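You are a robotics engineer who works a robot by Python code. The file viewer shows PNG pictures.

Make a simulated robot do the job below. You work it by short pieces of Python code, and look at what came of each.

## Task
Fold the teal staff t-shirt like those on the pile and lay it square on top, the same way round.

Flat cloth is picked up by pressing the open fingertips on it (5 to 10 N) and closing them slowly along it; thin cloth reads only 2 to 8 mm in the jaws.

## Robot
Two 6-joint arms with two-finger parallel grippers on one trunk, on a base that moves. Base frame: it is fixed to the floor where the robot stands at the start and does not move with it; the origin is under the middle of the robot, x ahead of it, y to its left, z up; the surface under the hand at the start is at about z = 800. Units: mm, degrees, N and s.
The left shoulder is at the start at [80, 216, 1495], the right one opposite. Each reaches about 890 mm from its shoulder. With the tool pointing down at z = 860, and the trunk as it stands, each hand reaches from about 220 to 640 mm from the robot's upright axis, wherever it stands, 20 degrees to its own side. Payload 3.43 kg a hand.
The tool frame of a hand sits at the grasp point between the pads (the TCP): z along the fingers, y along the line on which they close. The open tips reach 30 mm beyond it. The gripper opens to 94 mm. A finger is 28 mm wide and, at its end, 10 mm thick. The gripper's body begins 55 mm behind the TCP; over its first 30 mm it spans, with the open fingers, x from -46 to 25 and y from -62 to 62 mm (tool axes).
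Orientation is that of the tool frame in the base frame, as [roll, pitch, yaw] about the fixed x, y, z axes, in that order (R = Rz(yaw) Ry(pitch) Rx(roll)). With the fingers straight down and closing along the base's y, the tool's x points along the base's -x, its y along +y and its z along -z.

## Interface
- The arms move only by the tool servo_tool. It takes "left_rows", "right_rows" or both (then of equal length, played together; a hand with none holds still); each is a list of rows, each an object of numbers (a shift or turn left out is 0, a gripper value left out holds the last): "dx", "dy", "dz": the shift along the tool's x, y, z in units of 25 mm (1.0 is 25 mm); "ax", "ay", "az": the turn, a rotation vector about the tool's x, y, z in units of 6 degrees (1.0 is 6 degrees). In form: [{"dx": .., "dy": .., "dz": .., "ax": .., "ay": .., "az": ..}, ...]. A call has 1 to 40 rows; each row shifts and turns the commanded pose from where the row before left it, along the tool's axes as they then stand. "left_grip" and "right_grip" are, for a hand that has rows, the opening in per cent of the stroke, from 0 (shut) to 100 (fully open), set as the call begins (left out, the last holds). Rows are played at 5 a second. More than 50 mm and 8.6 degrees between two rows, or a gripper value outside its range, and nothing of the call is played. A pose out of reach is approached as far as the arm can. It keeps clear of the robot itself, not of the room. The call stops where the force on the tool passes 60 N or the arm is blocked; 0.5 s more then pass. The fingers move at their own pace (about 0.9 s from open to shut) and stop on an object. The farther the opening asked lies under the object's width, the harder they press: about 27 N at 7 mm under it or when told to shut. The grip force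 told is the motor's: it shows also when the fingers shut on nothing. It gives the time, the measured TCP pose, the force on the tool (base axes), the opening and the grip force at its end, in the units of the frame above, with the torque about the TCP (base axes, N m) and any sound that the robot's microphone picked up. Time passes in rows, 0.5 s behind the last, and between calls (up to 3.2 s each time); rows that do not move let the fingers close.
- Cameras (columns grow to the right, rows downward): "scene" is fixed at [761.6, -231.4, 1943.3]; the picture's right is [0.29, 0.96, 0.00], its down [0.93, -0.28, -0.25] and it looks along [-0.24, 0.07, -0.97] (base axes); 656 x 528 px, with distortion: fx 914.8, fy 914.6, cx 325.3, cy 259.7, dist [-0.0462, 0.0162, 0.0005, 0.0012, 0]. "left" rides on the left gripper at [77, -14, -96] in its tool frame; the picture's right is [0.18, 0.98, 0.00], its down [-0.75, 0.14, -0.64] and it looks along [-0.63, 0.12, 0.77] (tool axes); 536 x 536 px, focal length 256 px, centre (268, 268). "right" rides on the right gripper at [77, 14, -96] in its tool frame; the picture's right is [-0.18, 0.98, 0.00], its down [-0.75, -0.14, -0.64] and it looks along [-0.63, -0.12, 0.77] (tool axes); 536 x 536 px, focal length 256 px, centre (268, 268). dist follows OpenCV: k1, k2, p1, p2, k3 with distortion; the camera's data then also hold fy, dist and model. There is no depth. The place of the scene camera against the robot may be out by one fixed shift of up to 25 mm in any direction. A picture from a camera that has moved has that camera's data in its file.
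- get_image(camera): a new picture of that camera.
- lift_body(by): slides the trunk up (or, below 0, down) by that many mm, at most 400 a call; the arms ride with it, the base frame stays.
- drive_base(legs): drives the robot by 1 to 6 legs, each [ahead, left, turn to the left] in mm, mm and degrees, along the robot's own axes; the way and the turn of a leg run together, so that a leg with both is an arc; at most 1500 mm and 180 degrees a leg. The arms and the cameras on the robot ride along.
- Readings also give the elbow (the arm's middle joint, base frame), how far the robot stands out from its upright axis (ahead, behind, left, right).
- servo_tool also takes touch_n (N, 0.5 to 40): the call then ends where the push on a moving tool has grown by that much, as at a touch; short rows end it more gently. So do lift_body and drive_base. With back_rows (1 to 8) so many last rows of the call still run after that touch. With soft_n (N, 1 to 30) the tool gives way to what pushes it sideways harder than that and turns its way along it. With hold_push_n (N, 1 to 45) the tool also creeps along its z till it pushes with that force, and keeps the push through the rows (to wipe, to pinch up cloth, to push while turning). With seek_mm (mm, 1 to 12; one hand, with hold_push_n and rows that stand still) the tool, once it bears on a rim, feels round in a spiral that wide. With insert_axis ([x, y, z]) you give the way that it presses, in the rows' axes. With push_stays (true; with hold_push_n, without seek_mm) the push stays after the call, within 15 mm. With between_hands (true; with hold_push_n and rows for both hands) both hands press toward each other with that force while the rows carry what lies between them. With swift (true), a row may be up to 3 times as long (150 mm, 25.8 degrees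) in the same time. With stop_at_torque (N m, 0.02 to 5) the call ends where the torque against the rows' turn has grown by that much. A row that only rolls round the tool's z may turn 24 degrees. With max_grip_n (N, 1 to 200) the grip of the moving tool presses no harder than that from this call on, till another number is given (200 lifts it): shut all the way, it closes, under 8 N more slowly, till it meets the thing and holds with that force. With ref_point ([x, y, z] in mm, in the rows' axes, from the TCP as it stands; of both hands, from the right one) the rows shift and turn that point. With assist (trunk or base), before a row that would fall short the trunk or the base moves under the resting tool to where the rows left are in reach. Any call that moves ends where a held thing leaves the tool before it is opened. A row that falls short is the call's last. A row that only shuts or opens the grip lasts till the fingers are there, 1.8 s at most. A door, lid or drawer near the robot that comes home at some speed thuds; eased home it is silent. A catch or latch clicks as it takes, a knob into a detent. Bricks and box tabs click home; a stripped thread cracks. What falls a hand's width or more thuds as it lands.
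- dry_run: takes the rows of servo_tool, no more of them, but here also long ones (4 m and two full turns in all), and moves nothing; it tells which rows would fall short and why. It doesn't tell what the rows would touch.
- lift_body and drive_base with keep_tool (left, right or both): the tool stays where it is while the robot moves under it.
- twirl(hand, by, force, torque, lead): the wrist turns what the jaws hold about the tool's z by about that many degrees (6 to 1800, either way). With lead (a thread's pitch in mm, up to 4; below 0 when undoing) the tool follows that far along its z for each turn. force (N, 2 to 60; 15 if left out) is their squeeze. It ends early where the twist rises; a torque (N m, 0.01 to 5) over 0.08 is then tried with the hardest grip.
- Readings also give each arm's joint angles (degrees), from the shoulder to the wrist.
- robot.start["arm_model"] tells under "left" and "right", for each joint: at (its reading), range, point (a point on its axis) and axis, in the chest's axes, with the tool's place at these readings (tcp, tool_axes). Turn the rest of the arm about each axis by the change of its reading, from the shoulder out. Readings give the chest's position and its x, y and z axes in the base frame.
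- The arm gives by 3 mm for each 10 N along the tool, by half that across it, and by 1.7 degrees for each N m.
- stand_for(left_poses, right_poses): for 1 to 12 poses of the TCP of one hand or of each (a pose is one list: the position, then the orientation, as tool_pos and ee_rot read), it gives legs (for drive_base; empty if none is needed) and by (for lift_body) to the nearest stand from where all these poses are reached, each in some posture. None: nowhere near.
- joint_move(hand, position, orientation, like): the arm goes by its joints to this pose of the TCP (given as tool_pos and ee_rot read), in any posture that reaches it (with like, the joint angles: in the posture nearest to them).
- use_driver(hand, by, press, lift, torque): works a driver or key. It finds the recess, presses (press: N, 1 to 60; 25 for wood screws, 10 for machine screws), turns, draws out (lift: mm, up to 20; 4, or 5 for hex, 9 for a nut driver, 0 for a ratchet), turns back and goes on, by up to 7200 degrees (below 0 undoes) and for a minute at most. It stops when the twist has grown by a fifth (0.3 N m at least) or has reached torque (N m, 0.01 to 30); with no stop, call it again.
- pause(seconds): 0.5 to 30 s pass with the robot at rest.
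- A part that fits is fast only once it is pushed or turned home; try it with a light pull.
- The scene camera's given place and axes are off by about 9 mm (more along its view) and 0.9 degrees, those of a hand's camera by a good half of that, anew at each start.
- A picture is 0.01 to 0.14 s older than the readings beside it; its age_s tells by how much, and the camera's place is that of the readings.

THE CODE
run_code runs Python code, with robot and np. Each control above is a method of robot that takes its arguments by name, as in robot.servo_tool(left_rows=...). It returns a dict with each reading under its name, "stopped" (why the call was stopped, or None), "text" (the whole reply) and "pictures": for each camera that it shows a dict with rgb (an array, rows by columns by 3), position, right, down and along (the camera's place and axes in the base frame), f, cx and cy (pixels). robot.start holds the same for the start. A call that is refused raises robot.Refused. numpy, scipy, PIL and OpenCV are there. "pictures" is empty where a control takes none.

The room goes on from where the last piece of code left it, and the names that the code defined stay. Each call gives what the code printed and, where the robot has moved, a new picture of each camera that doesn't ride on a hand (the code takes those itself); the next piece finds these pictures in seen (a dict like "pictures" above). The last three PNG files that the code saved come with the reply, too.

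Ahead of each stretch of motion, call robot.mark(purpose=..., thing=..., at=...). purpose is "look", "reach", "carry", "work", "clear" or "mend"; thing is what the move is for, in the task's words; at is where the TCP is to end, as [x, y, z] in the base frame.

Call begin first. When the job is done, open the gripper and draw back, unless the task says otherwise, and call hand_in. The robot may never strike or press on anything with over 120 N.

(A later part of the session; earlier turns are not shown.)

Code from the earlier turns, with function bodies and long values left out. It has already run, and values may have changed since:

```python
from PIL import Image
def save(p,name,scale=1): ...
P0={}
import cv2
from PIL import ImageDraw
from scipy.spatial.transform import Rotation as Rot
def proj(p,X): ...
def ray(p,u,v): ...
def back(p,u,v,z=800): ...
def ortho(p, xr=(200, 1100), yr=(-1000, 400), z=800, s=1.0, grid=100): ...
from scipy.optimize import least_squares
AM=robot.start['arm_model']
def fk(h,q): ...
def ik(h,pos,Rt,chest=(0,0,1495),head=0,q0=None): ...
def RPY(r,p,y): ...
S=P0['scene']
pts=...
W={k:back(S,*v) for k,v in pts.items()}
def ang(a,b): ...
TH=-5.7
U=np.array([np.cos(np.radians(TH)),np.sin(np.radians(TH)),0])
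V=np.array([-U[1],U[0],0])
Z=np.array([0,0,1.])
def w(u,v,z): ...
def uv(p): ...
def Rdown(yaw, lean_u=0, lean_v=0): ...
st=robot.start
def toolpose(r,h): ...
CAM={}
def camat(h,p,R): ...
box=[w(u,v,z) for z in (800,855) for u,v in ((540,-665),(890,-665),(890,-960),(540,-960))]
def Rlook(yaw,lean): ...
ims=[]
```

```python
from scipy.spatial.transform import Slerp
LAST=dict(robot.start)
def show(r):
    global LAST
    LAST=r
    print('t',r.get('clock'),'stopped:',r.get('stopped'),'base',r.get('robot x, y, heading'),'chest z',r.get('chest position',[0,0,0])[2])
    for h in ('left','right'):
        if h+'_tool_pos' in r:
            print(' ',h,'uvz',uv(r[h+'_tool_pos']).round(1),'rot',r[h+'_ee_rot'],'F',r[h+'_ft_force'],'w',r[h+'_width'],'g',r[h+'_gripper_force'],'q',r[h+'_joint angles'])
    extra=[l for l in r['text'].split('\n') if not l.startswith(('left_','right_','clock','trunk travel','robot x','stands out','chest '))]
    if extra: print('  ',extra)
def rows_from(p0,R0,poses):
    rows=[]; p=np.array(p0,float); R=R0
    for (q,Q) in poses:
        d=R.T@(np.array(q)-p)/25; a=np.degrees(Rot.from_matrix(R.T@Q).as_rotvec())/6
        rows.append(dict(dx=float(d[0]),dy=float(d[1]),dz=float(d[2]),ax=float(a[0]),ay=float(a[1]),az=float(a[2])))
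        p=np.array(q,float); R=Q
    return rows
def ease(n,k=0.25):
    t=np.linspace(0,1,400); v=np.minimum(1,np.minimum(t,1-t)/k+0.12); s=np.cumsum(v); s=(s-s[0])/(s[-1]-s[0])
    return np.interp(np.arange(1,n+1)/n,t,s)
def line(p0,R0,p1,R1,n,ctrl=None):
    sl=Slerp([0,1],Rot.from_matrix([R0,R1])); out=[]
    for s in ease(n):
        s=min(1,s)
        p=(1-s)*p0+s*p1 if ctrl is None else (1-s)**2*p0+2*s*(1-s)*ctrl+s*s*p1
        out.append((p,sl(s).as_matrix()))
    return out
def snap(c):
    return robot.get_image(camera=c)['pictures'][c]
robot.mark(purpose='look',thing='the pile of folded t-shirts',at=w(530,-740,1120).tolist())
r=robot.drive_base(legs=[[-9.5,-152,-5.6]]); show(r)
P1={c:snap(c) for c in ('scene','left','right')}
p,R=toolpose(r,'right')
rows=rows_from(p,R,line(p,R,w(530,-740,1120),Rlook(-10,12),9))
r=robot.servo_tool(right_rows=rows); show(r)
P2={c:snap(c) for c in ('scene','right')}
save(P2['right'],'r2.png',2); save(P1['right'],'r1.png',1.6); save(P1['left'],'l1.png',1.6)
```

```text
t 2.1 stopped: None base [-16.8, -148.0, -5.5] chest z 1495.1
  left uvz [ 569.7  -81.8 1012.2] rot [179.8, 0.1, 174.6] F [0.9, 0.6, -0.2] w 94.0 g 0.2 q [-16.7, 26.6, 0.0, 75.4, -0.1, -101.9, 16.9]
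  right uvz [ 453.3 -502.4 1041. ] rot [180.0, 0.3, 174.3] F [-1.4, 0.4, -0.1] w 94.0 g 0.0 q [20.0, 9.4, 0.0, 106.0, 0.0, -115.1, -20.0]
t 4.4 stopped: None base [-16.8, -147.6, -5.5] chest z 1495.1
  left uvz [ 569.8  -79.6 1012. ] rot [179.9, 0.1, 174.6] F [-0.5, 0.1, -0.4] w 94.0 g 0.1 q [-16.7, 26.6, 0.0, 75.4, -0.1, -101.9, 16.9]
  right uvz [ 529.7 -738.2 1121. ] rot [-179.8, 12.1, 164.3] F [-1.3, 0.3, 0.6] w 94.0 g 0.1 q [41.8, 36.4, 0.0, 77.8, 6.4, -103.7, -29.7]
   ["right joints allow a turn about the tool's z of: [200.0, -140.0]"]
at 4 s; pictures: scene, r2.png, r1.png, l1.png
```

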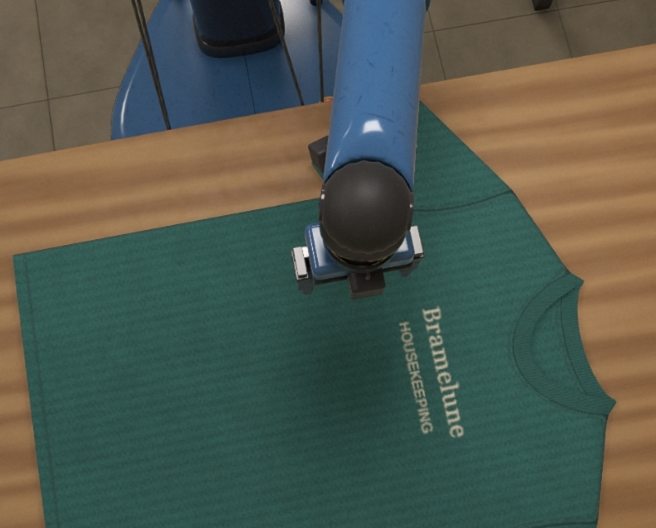

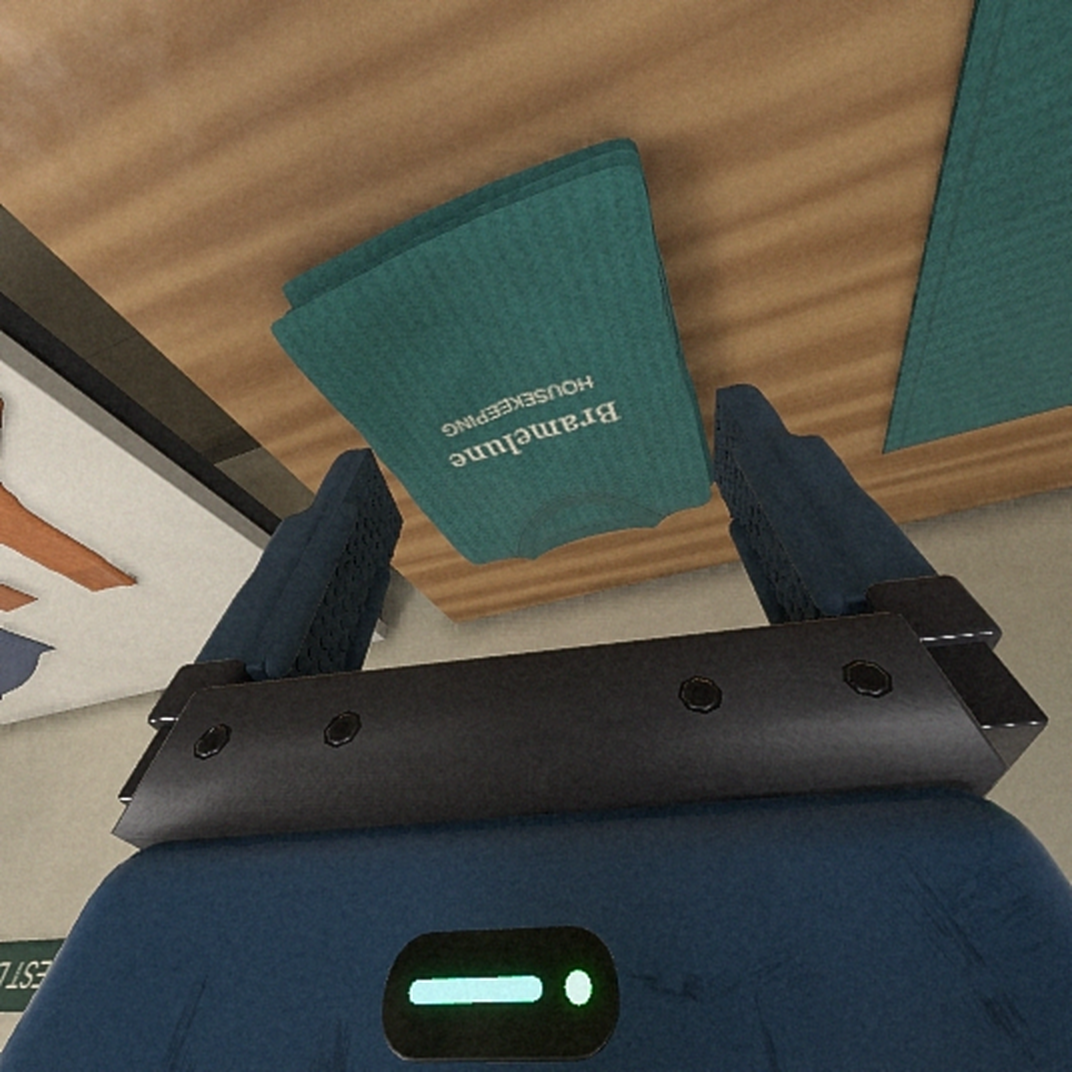

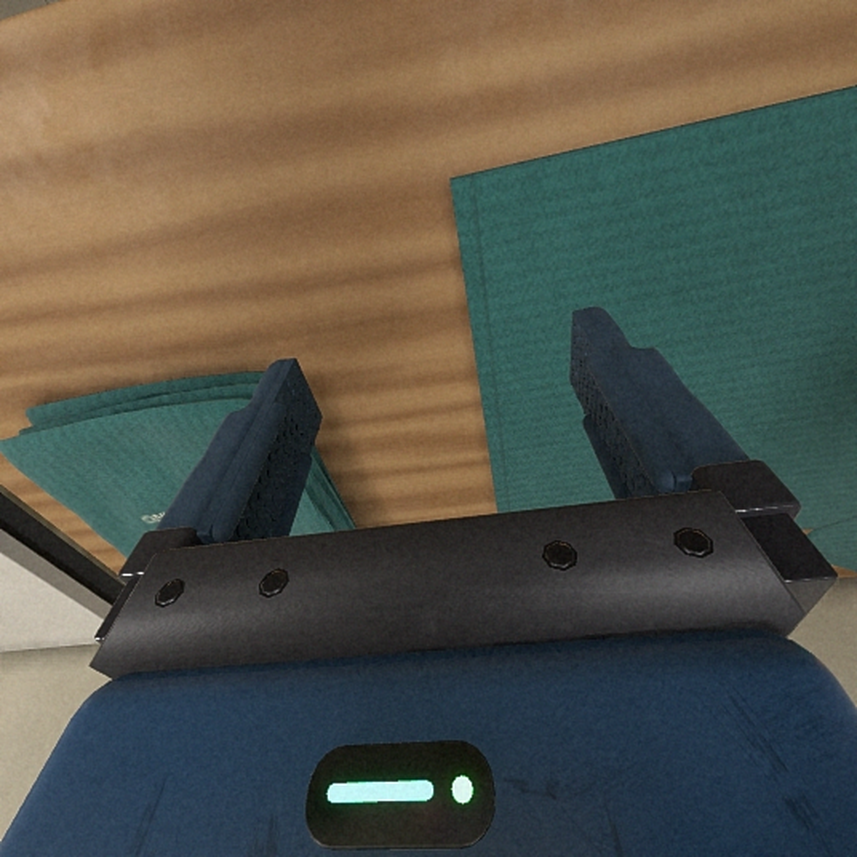

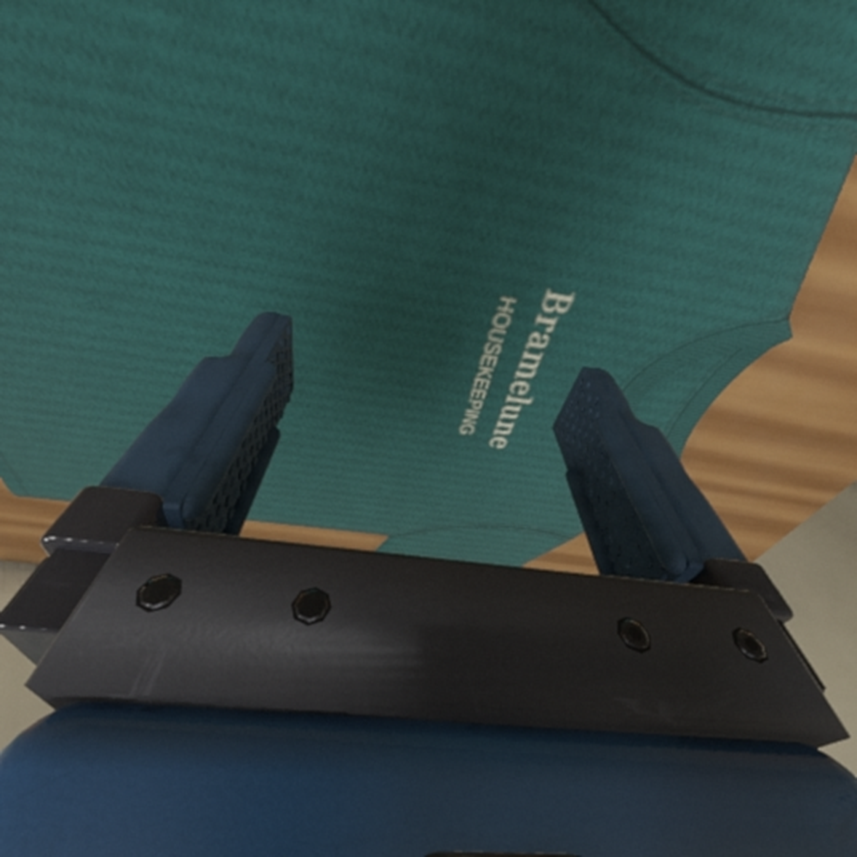

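```python
def ortho(p,ur=(200,1100),vr=(-1000,400),z=800,s=1.0,grid=100,raw=False):
    us=ur[1]-np.arange(int((ur[1]-ur[0])*s))/s; vs=vr[1]-np.arange(int((vr[1]-vr[0])*s))/s
    A,B=np.meshgrid(us,vs,indexing='ij')
    X=A[...,None]*U+B[...,None]*V+z*Z
    u,v=proj(p,X)
    im=cv2.remap(p['rgb'],u.astype(np.float32),v.astype(np.float32),cv2.INTER_CUBIC)
    if raw: return im
    im=Image.fromarray(im)
    if grid:
        d=ImageDraw.Draw(im,'RGBA')
        for x in range(int(np.ceil(ur[0]/grid))*grid,int(ur[1])+1,grid):
            r=(ur[1]-x)*s; d.line([(0,r),(im.width,r)],fill=(255,255,255,50)); d.text((2,r+1),str(x),fill=(255,255,0,255))
        for y in range(int(np.ceil(vr[0]/grid))*grid,int(vr[1])+1,grid):
            c=(vr[1]-y)*s; d.line([(c,0),(c,im.height)],fill=(255,255,255,50)); d.text((c+2,2),str(y),fill=(255,255,0,255))
    return im
def crop(p,box,s,name=None,gain=1.0):
    a=np.clip(p['rgb'].astype(float)*gain,0,255).astype(np.uint8)
    im=Image.fromarray(a).crop(box).resize((int((box[2]-box[0])*s),int((box[3]-box[1])*s)),Image.BICUBIC)
    if name: im.save(name)
    return im
ortho(P2['right'],ur=(480,980),vr=(-1050,-550),z=850,s=2,grid=50).save('a.png')
crop(P0['right'],(0,190,130,400),5,'b.png',1.6)
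crop(P1['right'],(0,210,250,400),4.5,'c.png',1.5)
```

```text
at 4 s; pictures: a.png, b.png, c.png
```

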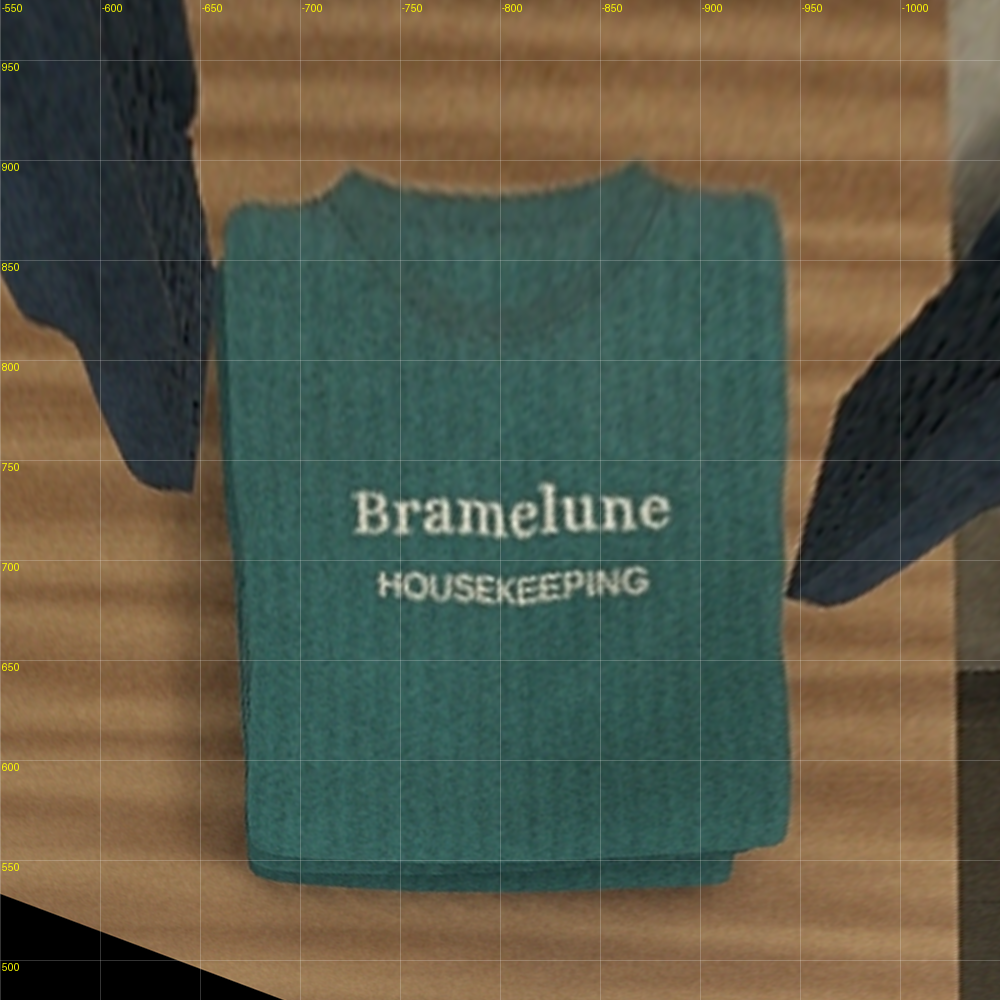

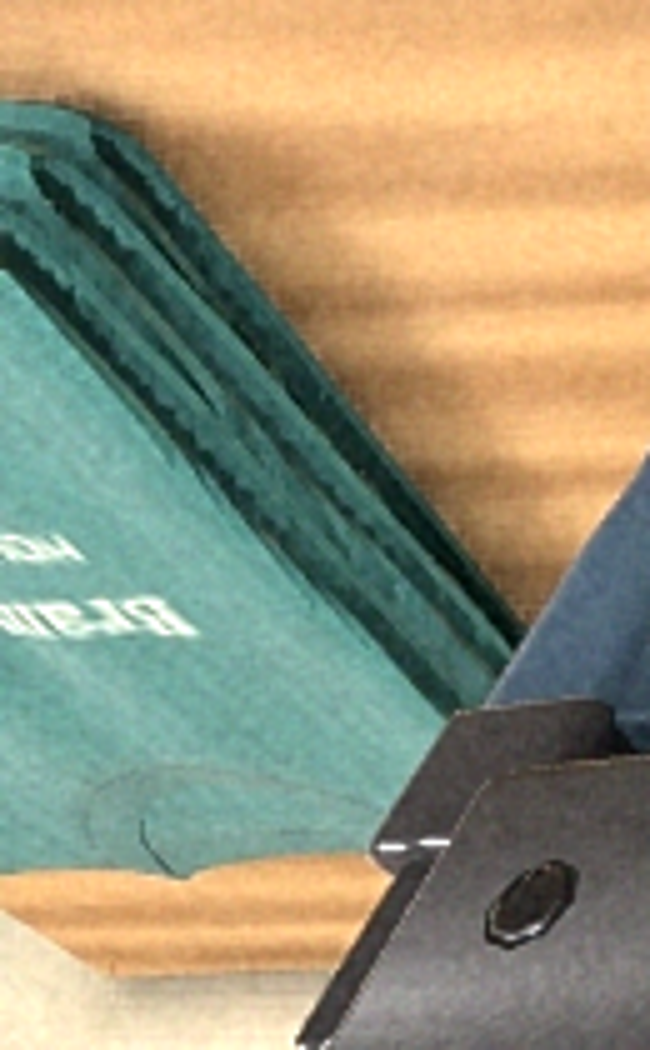

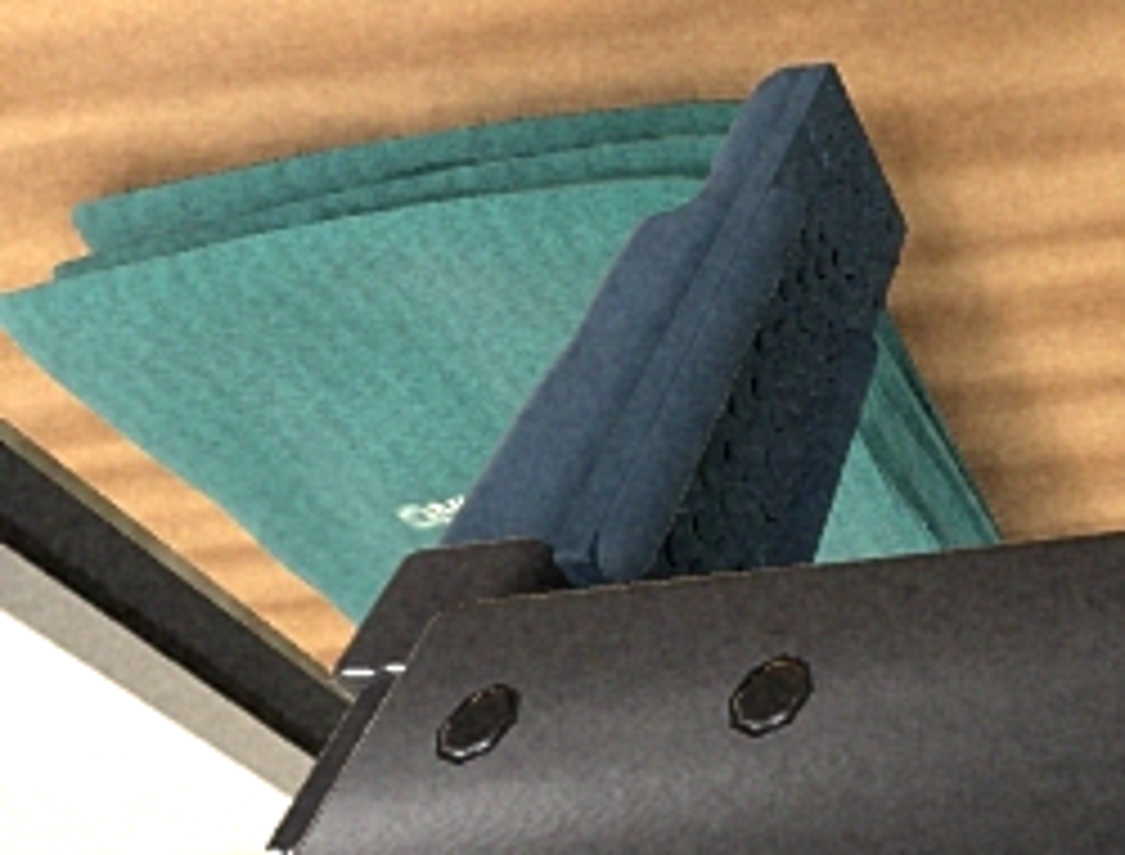

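```python
def tiles(items,name,r=14,s=9):
    out=[]
    for (p,u,v,lab) in items:
        M=np.float32([[s,0,-(u-r)*s],[0,s,-(v-r)*s]])
        a=cv2.warpAffine(np.clip(p['rgb']*1.4,0,255).astype(np.uint8),M,(2*r*s,2*r*s),flags=cv2.INTER_CUBIC)
        im=Image.fromarray(a); d=ImageDraw.Draw(im); c=r*s
        d.line([(c-6,c),(c+6,c)],fill=(255,0,0)); d.line([(c,c-6),(c,c+6)],fill=(255,0,0)); d.text((3,3),lab,fill=(255,255,0)); out.append(np.array(im))
    while len(out)%6: out.append(np.zeros_like(out[0]))
    Image.fromarray(np.vstack([np.hstack(out[i:i+6]) for i in range(0,len(out),6)])).save(name)
IM={'S':P0['scene'],'L0':P0['left'],'L1':P1['left'],'R0':P0['right'],'R1':P1['right'],'R2':P2['right']}
OBS=[('hem_near','S',13,254.5),('hem_near','R0',102,93.3),('hem_near','R1',281.5,111),
('armpit','S',333,194.5),('armpit','R0',502.5,43.5),
('hem_far','R2',442,226),('hem_far','L1',9,309),
('neck_near','S',583,281),('neck_near','L0',335.5,193.5),('neck_near','L1',494.5,211),
('neck_far','S',615.5,401),('neck_far','L0',293,281),
('sh_near','S',511,190),('sh_near','L0',341,33),
('B','S',423,307),('B','L0',160,140),('B','L1',341,181),('B','R0',503,196),
('H','S',399,322),('H','L0',128,143),('H','L1',312,185),('H','R0',475,207),
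('e','S',452,437),('e','L1',308,281),('G','S',422,433),('G','L1',288,272),
('pB','R2',310,201),('pB','R0',33,309),('pneckR','R2',265,279),('pneckR','R0',36,366),('pG','R2',221,213),('pG','R1',89,323),('pH','R2',296,188),('pH','R0',15,297),('tabFR','R2',228,311),('tabFR','R0',21,385)]
tiles([(IM[i],u,v,n+' '+i) for n,i,u,v in OBS],'t.png')
```

```text
at 4 s; pictures: t.png
```

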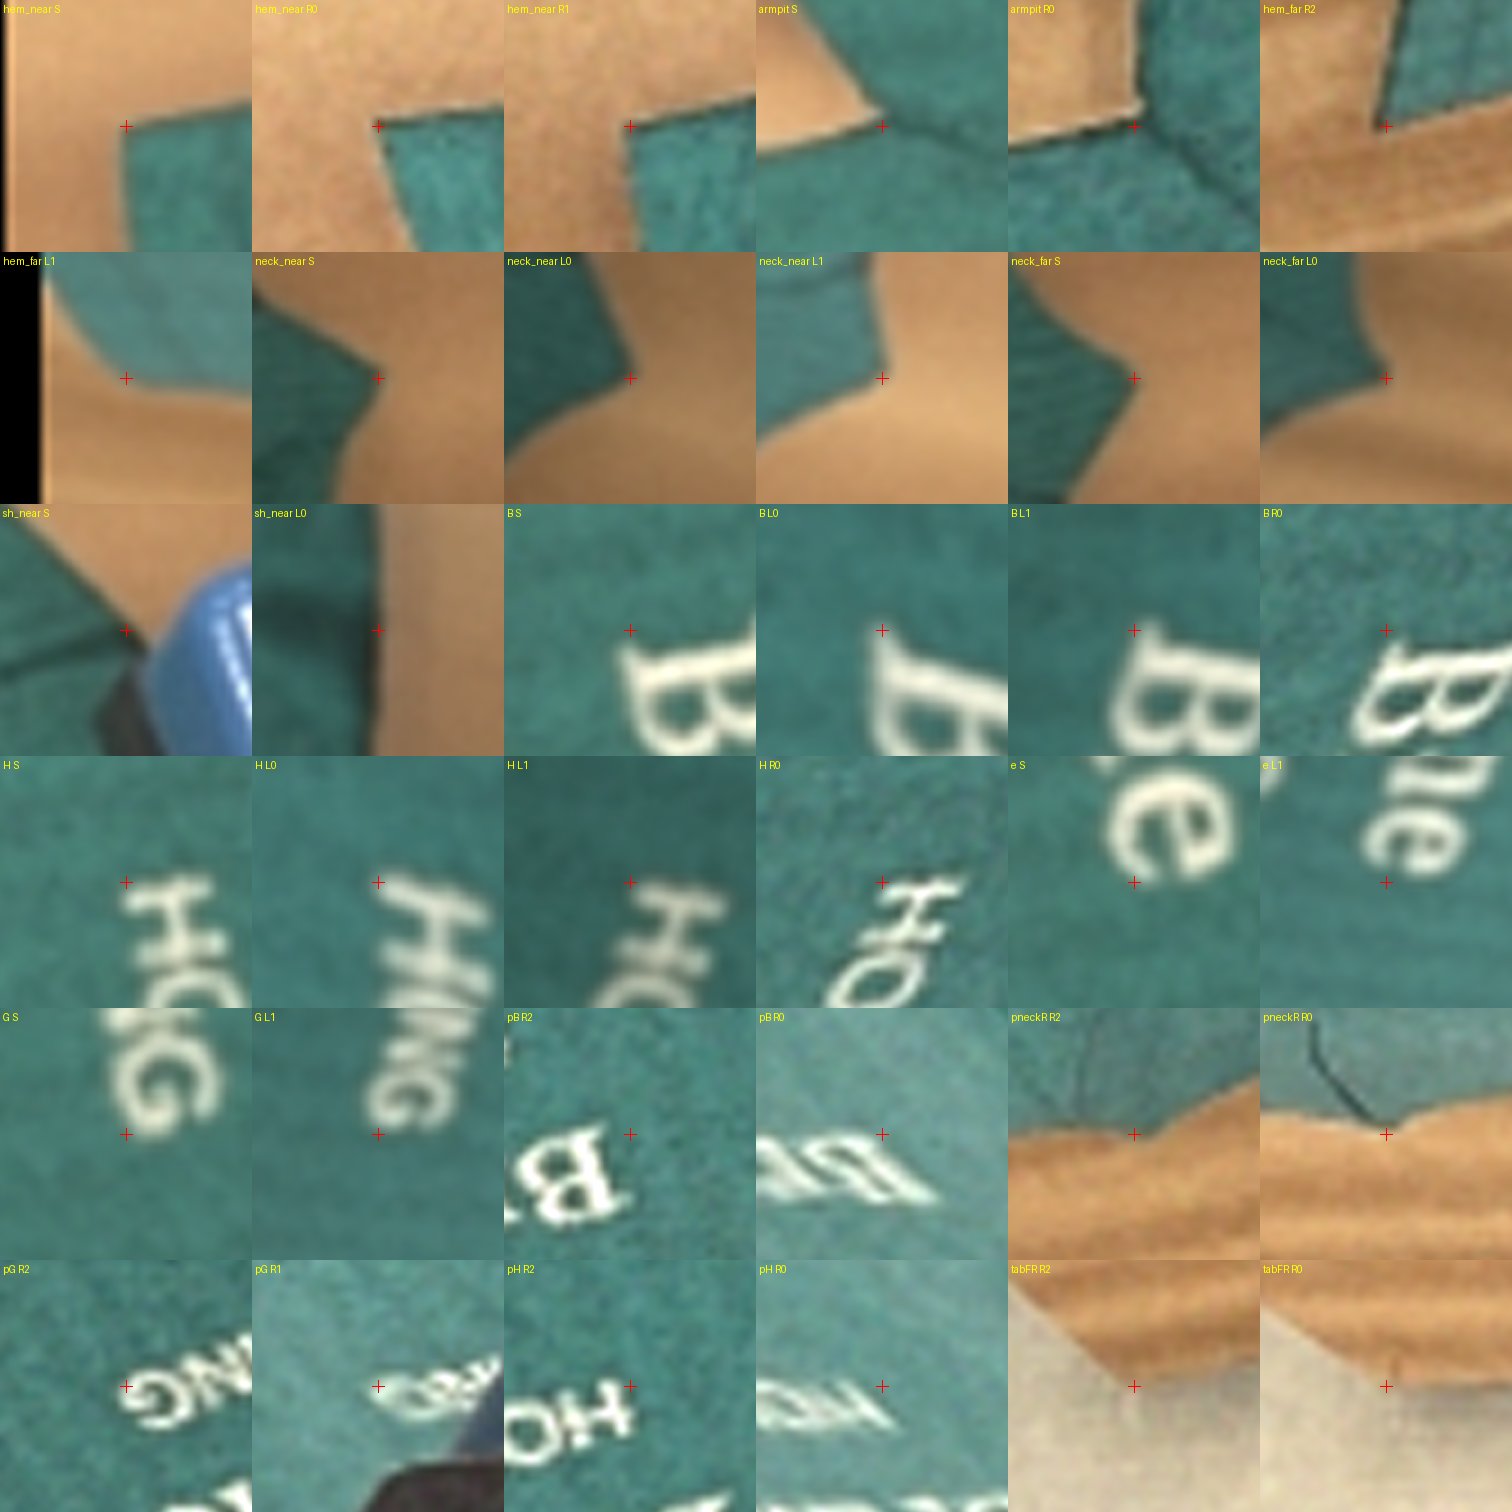

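```python
OBS=[('hem_near','S',12.2,255.2),('hem_near','R0',101.3,92.8),('hem_near','R1',280.7,111),
('armpit','S',333.3,193.3),('armpit','R0',503.6,42.3),
('hem_far','R2',440.8,226.5),('hem_far','L1',8.5,310),
('neck_near','S',583.8,280.7),('neck_near','L0',336.3,193.5),('neck_near','L1',495.7,211),
('neck_far','S',616.2,401),('neck_far','L0',293.7,281.3),
('sh_near','S',511.2,190),('sh_near','L0',341,32.7),
('B','S',422,309),('B','L0',159.5,140),('B','L1',342.5,180.5),('B','R0',503.7,197.5),
('H','S',399,323.5),('H','L0',128.5,142.5),('H','L1',313.3,185.7),('H','R0',475.5,207.5),
('e','S',453,436.5),('e','L1',307.5,279.3),('G','S',424.5,433),('G','L1',290,271.3),
('pB','R2',310,208.5),('pB','R0',39,316.5),('pneckR','R2',266.5,279.6),('pneckR','R0',36.7,366),('pG','R2',220.5,213.5),('pG','R1',88.3,323),('pH','R2',296,192.5),('pH','R0',16.5,301.5),('tabFR','R2',227,311.3),('tabFR','R0',20,385.2)]
WHO={'S':'scene','L0':'left','L1':'left','R0':'right','R1':'right','R2':'right'}
def corr(p,x):
    B=np.array([p['right'],p['down'],p['along']]).T
    q=dict(p); B2=B@Rot.from_rotvec(np.radians(x[3:6])).as_matrix()
    q['position']=np.array(p['position'])+B@x[:3]; q['right'],q['down'],q['along']=B2.T
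    return q
def bundle(OBS,extra=None,zprior=(801,3)):
    names=sorted({o[0] for o in OBS})
    x0=[0]*18+[801]
    for n in names:
        o=[o for o in OBS if o[0]==n][0]; x0+=list(back(IM[o[1]],o[2],o[3],845 if n[0]=='p' else 800))
    def f(x):
        C={'scene':x[:6],'left':x[6:12],'right':x[12:18]}; X=dict(zip(names,x[19:].reshape(-1,3))); res=[]
        for n,i,u,v in OBS:
            a,b=proj(corr(IM[i],C[WHO[i]]),X[n]); res+=[(a-u)/.7,(b-v)/.7]
        for n in names:
            if n[0]!='p': res.append((X[n][2]-x[18])/1.)
        res+=list(x[:3]/14)+list(x[3:6]/.6)+list(x[6:9]/3)+list(x[9:12]/.35)+list(x[12:15]/3)+list(x[15:18]/.35)+[(x[18]-zprior[0])/zprior[1]]
        return np.array(res,float)
    s=least_squares(f,np.array(x0,float)); x=s.x
    print('cost',s.cost,'cams',x[:18].reshape(3,6).round(2),'zt',x[18]); print(np.abs(s.fun[:2*len(OBS)]).max())
    X=dict(zip(names,x[19:].reshape(-1,3)))
    for n in names: print(n,uv(X[n]).round(1))
    return {'scene':x[:6],'left':x[6:12],'right':x[12:18]},X
CC,XX=bundle(OBS,zprior=(801,8))
def cam(p,c): return corr(p,CC[c])
ortho(cam(P2['right'],'right'),ur=(480,980),vr=(-1050,-550),z=840,s=2,grid=50).save('a.png')
ortho(cam(P2['scene'],'scene'),ur=(230,980),vr=(-560,300),z=801,s=1.4,grid=50).save('b.png')
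```

```text
cost 8.07663366041866 cams [[ 4.480e+00  4.460e+00  1.772e+01 -1.900e-01  4.000e-02 -5.700e-01]
 [-4.900e-01 -1.670e+00  3.800e+00  1.000e-02 -8.000e-02 -1.000e-01]
 [-3.300e-01  1.660e+00 -3.820e+00 -7.000e-02 -3.600e-01 -1.500e-01]] zt 806.2849236585245
1.0306749834973061
B [591.5  10.8 806.8]
G [740.7 -16.7 806.5]
H [604.  -21.1 806.6]
armpit [422.8 -69.8 806.1]
e [751.3  15.5 806.6]
hem_far [ 923.2 -480.9  806.3]
hem_near [ 428.3 -485.   806. ]
neck_far [746.2 220.8 806. ]
neck_near [592.5 219.2 806. ]
pB [ 726.2 -728.4  859. ]
pG [ 680.3 -874.   857.4]
pH [ 687.8 -742.   857.5]
pneckR [ 912.9 -877.5  842.8]
sh_near [459.6 157.3 806.2]
tabFR [ 1074.4 -1071.1   806. ]
at 4 s; pictures: a.png, b.png
```

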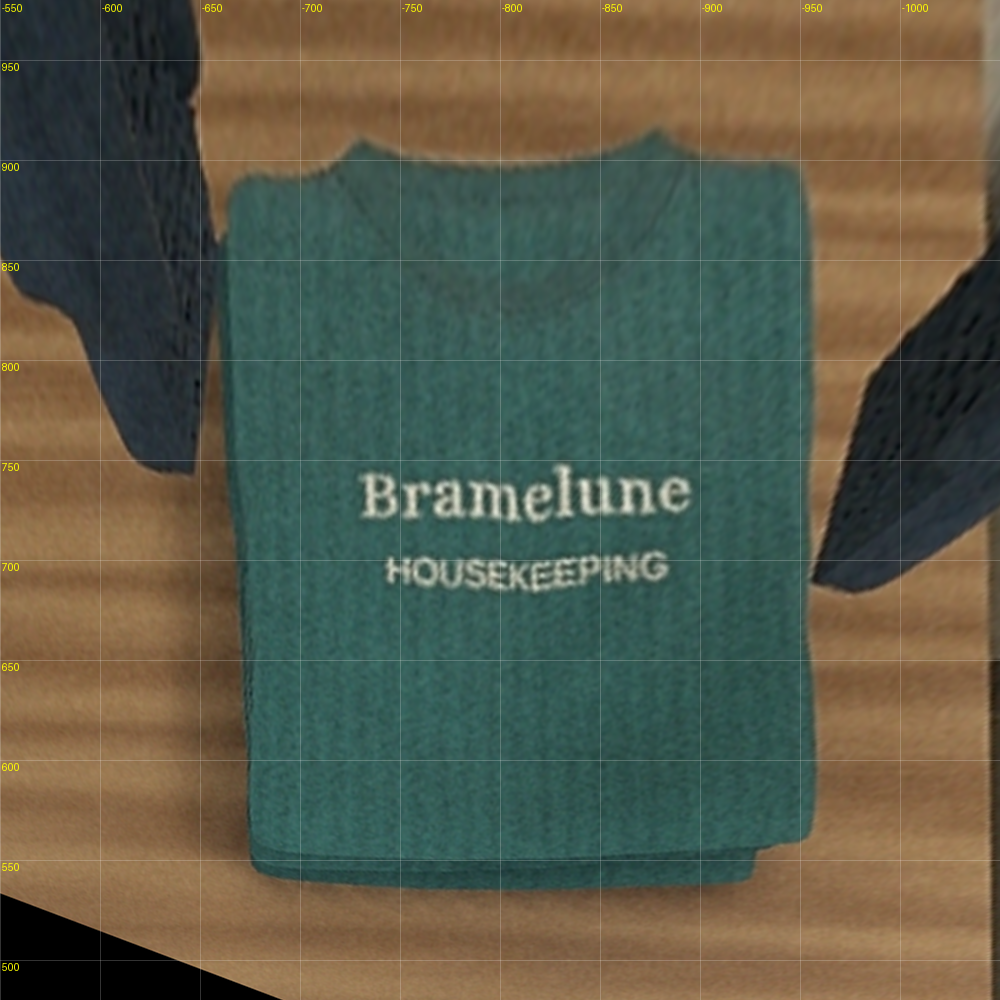

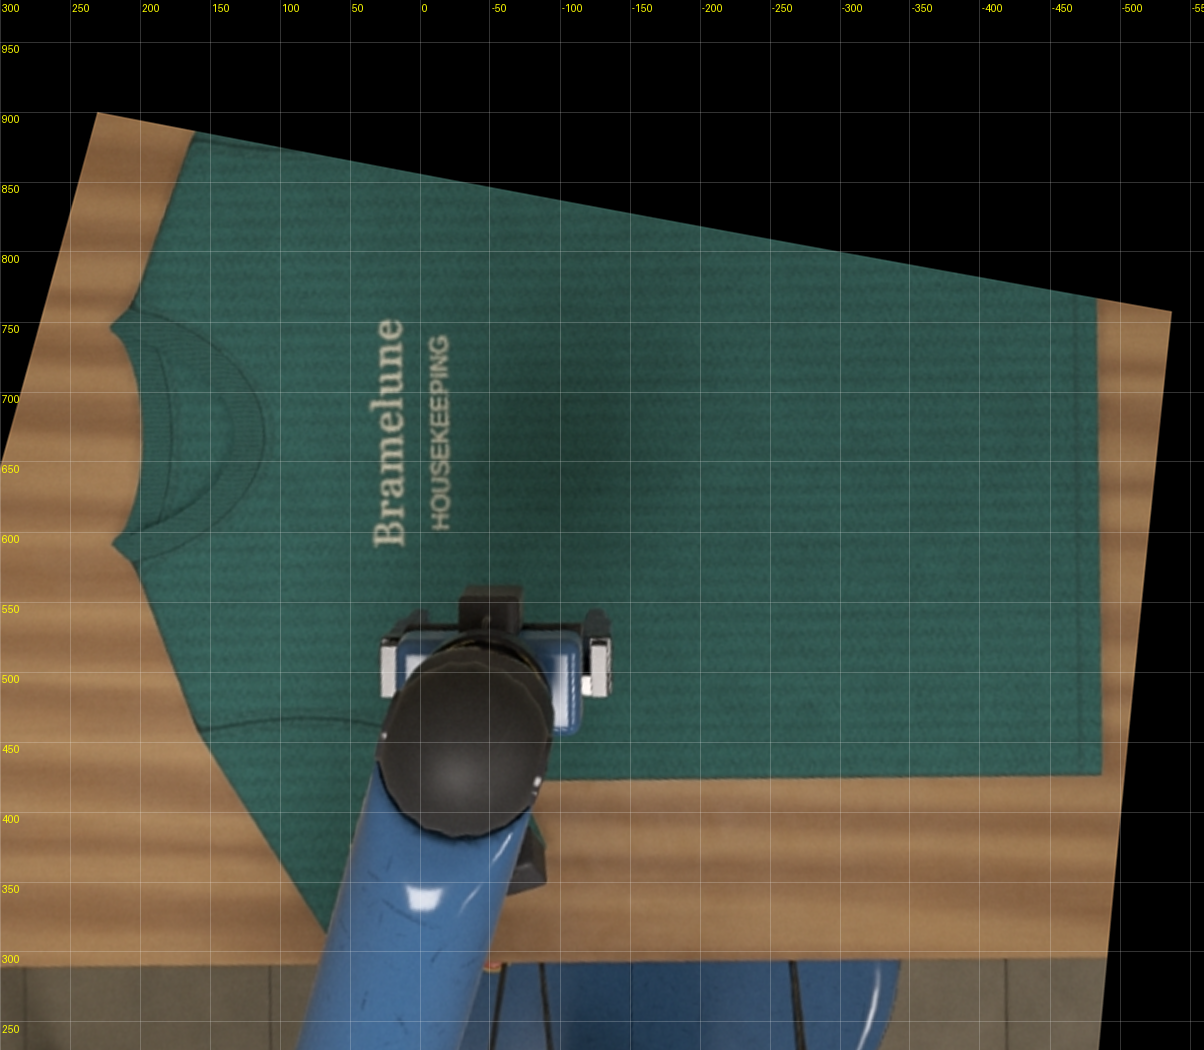

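```python
def move2(Lp=None,Rp=None,dry=False,**kw):
    args={}
    cur=LAST
    if Lp is not None: args['left_rows']=rows_from(*CMD['left'],Lp)
    if Rp is not None: args['right_rows']=rows_from(*CMD['right'],Rp)
    if dry:
        r=robot.dry_run(**args); print(r['text']); return r
    r=robot.servo_tool(**args,**kw); show(r); sync(r); return r
CMD={}
def sync(r):
    for h in ('left','right'): CMD[h]=toolpose(r,h)
r=robot.get_image(camera='scene'); sync(r)
gl=w(533,163,848); gr=w(539,-461,848)
n=15
Lp=line(*CMD['left'],gl,Rdown(90),n,ctrl=w(535,150,1000))
Rp=line(*CMD['right'],gr,Rdown(-90),n,ctrl=w(539,-480,1060))
move2(Lp,Rp,dry=True)
for P in (Lp,Rp): print(max(np.linalg.norm(P[i+1][0]-P[i][0]) for i in range(n-1)),max(np.degrees(Rot.from_matrix(P[i][1].T@P[i+1][1]).magnitude()) for i in range(n-1)))
```

```text
Traceback (most recent call last):
  File "code10", line 12, in <module>
    r=robot.get_image(camera='scene'); sync(r)
                                       ~~~~^^^
  File "code10", line 11, in sync
    for h in ('left','right'): CMD[h]=toolpose(r,h)
                                      ~~~~~~~~^^^^^
  File "code5", line 2, in toolpose
    def toolpose(r,h): return np.array(r[h+'_tool_pos'],float),RPY(*r[h+'_ee_rot'])
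                                       ~^^^^^^^^^^^^^^^
KeyError: 'left_tool_pos'
at 4 s; pictures: none, as the robot has not moved
```

```python
sync(LAST)
gl=w(533,163,848); gr=w(539,-461,848)
n=16
Lp=line(*CMD['left'],gl,Rdown(90),n,ctrl=w(535,150,1000))
Rp=line(*CMD['right'],gr,Rdown(-90),n,ctrl=w(539,-480,1040))
move2(Lp,Rp,dry=True)
def steps(*Ps):
    for P in Ps: print('max step',round(max(np.linalg.norm(P[i+1][0]-P[i][0]) for i in range(len(P)-1)),1),round(max(np.degrees(Rot.from_matrix(P[i][1].T@P[i+1][1]).magnitude()) for i in range(len(P)-1)),1))
steps(Lp,Rp)
```

```text
every row is in reach
max step 30.2 7.0
max step 36.4 7.8
at 4 s; pictures: scene
```

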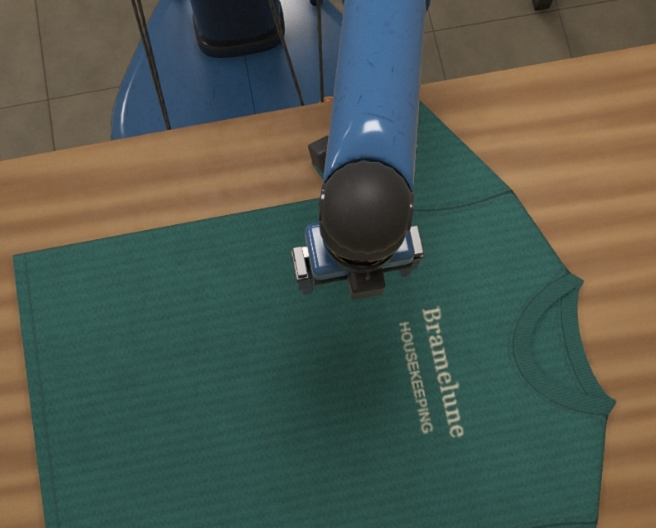

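```python
gl=w(533,158,848)
Lp=line(*CMD['left'],gl,Rdown(90),n,ctrl=w(535,150,1000))
robot.mark(purpose='reach',thing='teal t-shirt, near fold line at shoulder and hem',at=w(533,158,832).tolist())
r=move2(Lp,Rp,left_grip=66,right_grip=66)
P3={c:snap(c) for c in ('scene','left','right')}
def both(P,name='h.png',s=1.4,gain=1.3):
    a=np.hstack([P['left']['rgb'],P['right']['rgb']]); a=np.clip(a*gain,0,255).astype(np.uint8)
    Image.fromarray(a).resize((int(a.shape[1]*s),int(a.shape[0]*s)),Image.LANCZOS).save(name)
both(P3)
a=ortho(cam(P3['left'],'left'),ur=(380,700),vr=(-20,280),z=804,s=2.2,grid=50); b=ortho(cam(P3['right'],'right'),ur=(380,700),vr=(-580,-280),z=804,s=2.2,grid=50)
Image.fromarray(np.hstack([a,b])).save('o.png')
```

```text
t 8.4 stopped: None base [-16.8, -147.6, -5.5] chest z 1495.1
  left uvz [533.3 157.6 848. ] rot [-179.8, 0.1, 84.5] F [0.2, -0.8, -1.2] w 62.0 g 0.0 q [11.2, 21.8, 0.0, 53.0, 0.0, -75.0, -101.0]
  right uvz [ 539.1 -460.4  848.5] rot [179.9, 0.2, -95.7] F [-0.4, 1.1, 1.8] w 62.0 g 0.1 q [12.0, 23.2, 0.0, 50.9, 0.2, -74.1, -101.9]
   ["left joints allow a turn about the tool's z of: [70.0, -270.0]", "right joints allow a turn about the tool's z of: [270.0, -70.0]"]
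at 8 s; pictures: scene, h.png, o.png
```

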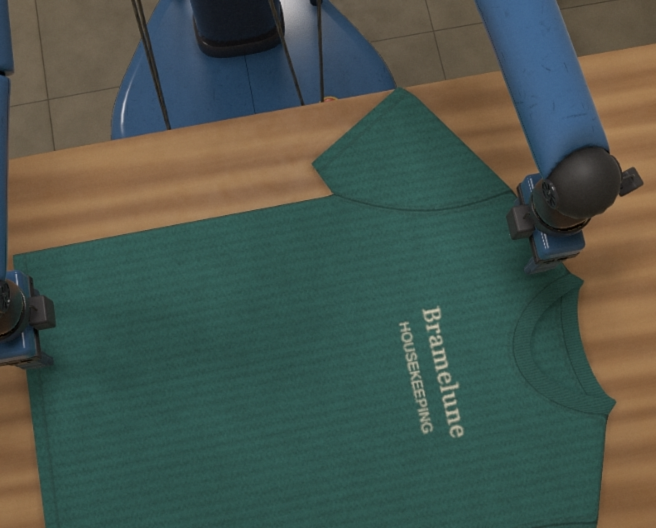

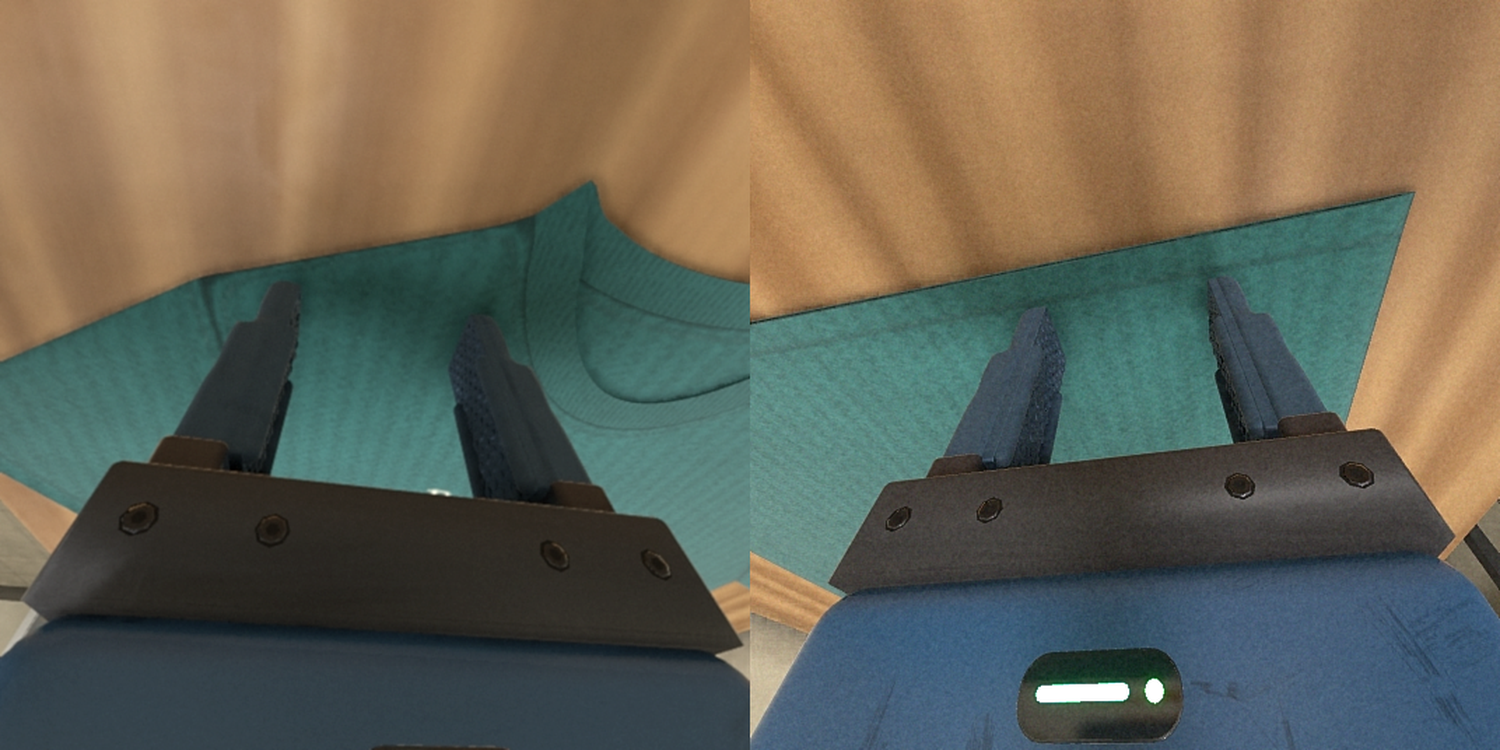

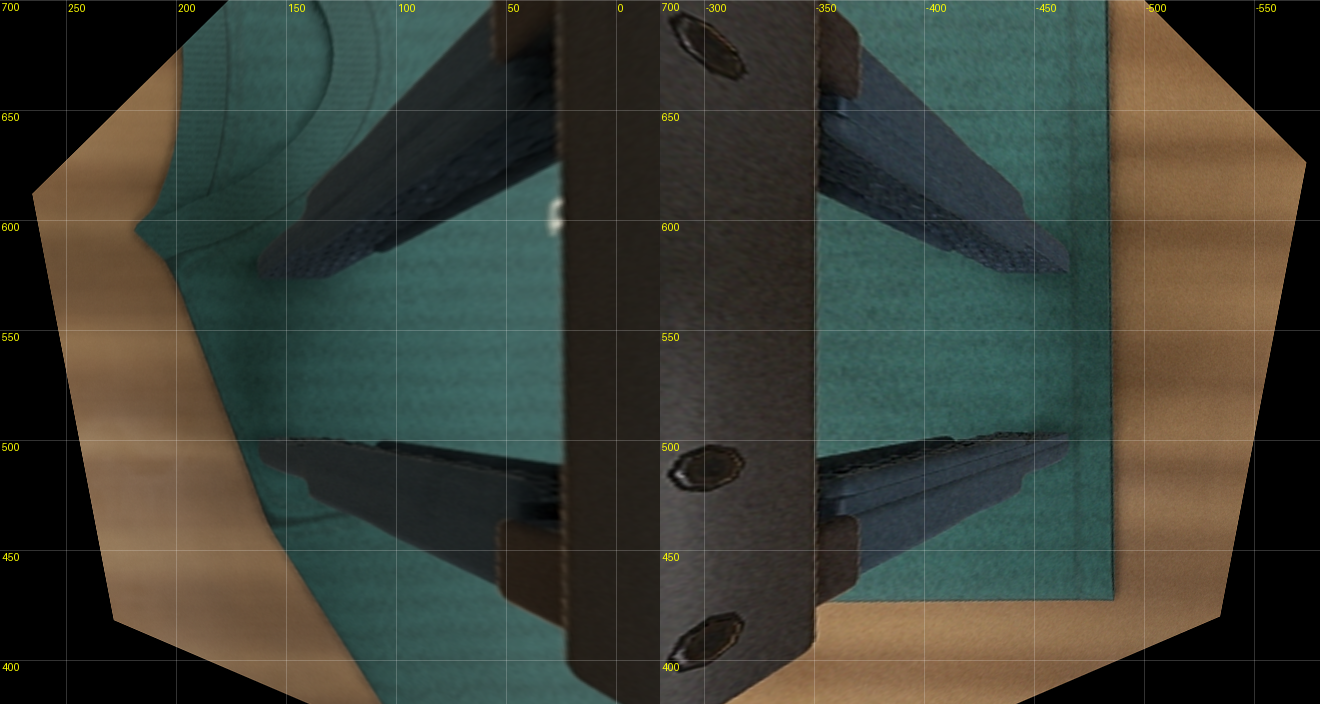

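```python
Z0=dict(dx=0.,dy=0.,dz=0.)
rows=[dict(dz=0.2),dict(dz=0.15)]+[Z0]*4
r=robot.servo_tool(left_rows=rows,right_rows=rows,hold_push_n=7); show(r); sync(r)
```

```text
t 9.9 stopped: None base [-16.8, -147.6, -5.5] chest z 1495.2
  left uvz [533.6 157.7 832.4] rot [179.9, 0.1, 84.5] F [-0.5, -1.0, 7.2] w 61.9 g 0.2 q [11.2, 23.4, 0.0, 47.2, 0.1, -70.5, -101.1]
  right uvz [ 538.7 -460.5  836. ] rot [180.0, 0.3, -95.8] F [-0.2, -0.5, 0.8] w 62.0 g 0.1 q [11.9, 24.6, 0.0, 46.0, 0.2, -70.7, -101.9]
   ["left joints allow a turn about the tool's z of: [70.0, -270.0]", "right joints allow a turn about the tool's z of: [270.0, -70.0]"]
at 10 s; pictures: scene
```

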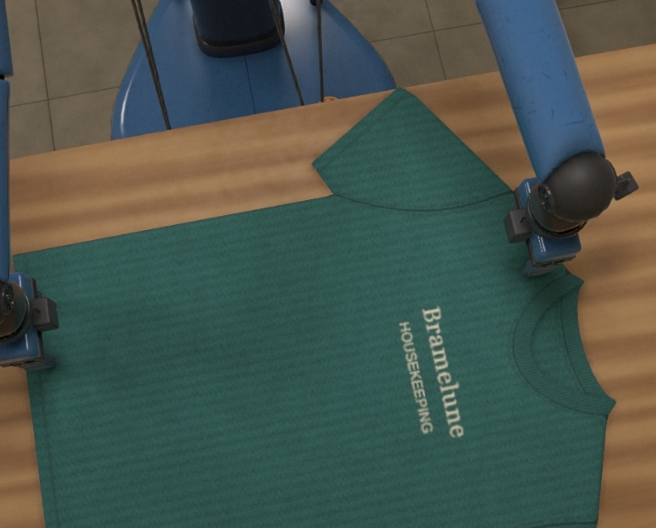

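```python
r=robot.servo_tool(right_rows=[dict(dz=0.1)]+[Z0]*4,hold_push_n=7); show(r); sync(r)
```

```text
t 11.1 stopped: None base [-16.8, -147.6, -5.5] chest z 1495.2
  left uvz [533.4 157.8 832.4] rot [179.8, 0.1, 84.5] F [0.8, -2.1, 6.2] w 61.9 g 0.1 q [11.2, 23.5, 0.0, 47.0, 0.2, -70.4, -101.1]
  right uvz [ 539.  -460.4  832.7] rot [-179.9, 0.2, -95.8] F [-1.8, 1.9, 7.1] w 62.0 g 0.1 q [11.9, 25.3, 0.0, 44.1, 0.2, -69.4, -101.9]
   ["right joints allow a turn about the tool's z of: [270.0, -70.0]"]
at 11 s; pictures: scene
```

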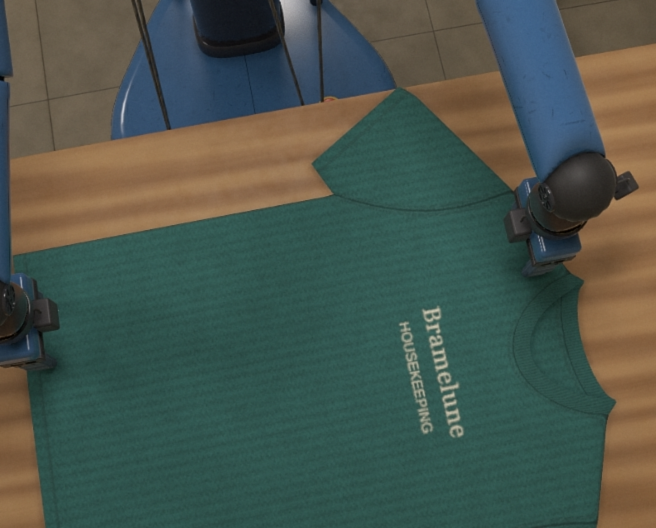

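```python
robot.mark(purpose='work',thing='teal t-shirt, pinch the near fold line',at=w(533,158,832).tolist())
rows=[Z0]*8
r=robot.servo_tool(left_rows=rows,right_rows=rows,hold_push_n=7,left_grip=0,right_grip=0,max_grip_n=26); show(r); sync(r)
P4={c:snap(c) for c in ('left','right')}; both(P4)
```

```text
t 17.7 stopped: None base [-16.8, -147.6, -5.5] chest z 1495.2
  left uvz [534.4 157.5 832.6] rot [179.8, 0.1, 84.4] F [1.0, -1.6, 6.7] w 7.2 g 7.1 q [11.2, 23.7, 0.0, 46.7, 0.1, -70.3, -101.1]
  right uvz [ 539.5 -460.5  832.8] rot [-179.6, 0.1, -95.7] F [-0.3, 2.0, 7.2] w 5.8 g 5.2 q [11.9, 25.0, 0.0, 44.6, 0.2, -69.3, -102.0]
   ["left joints allow a turn about the tool's z of: [70.0, -270.0]", "right joints allow a turn about the tool's z of: [270.0, -70.0]"]
at 18 s; pictures: scene, h.png
```

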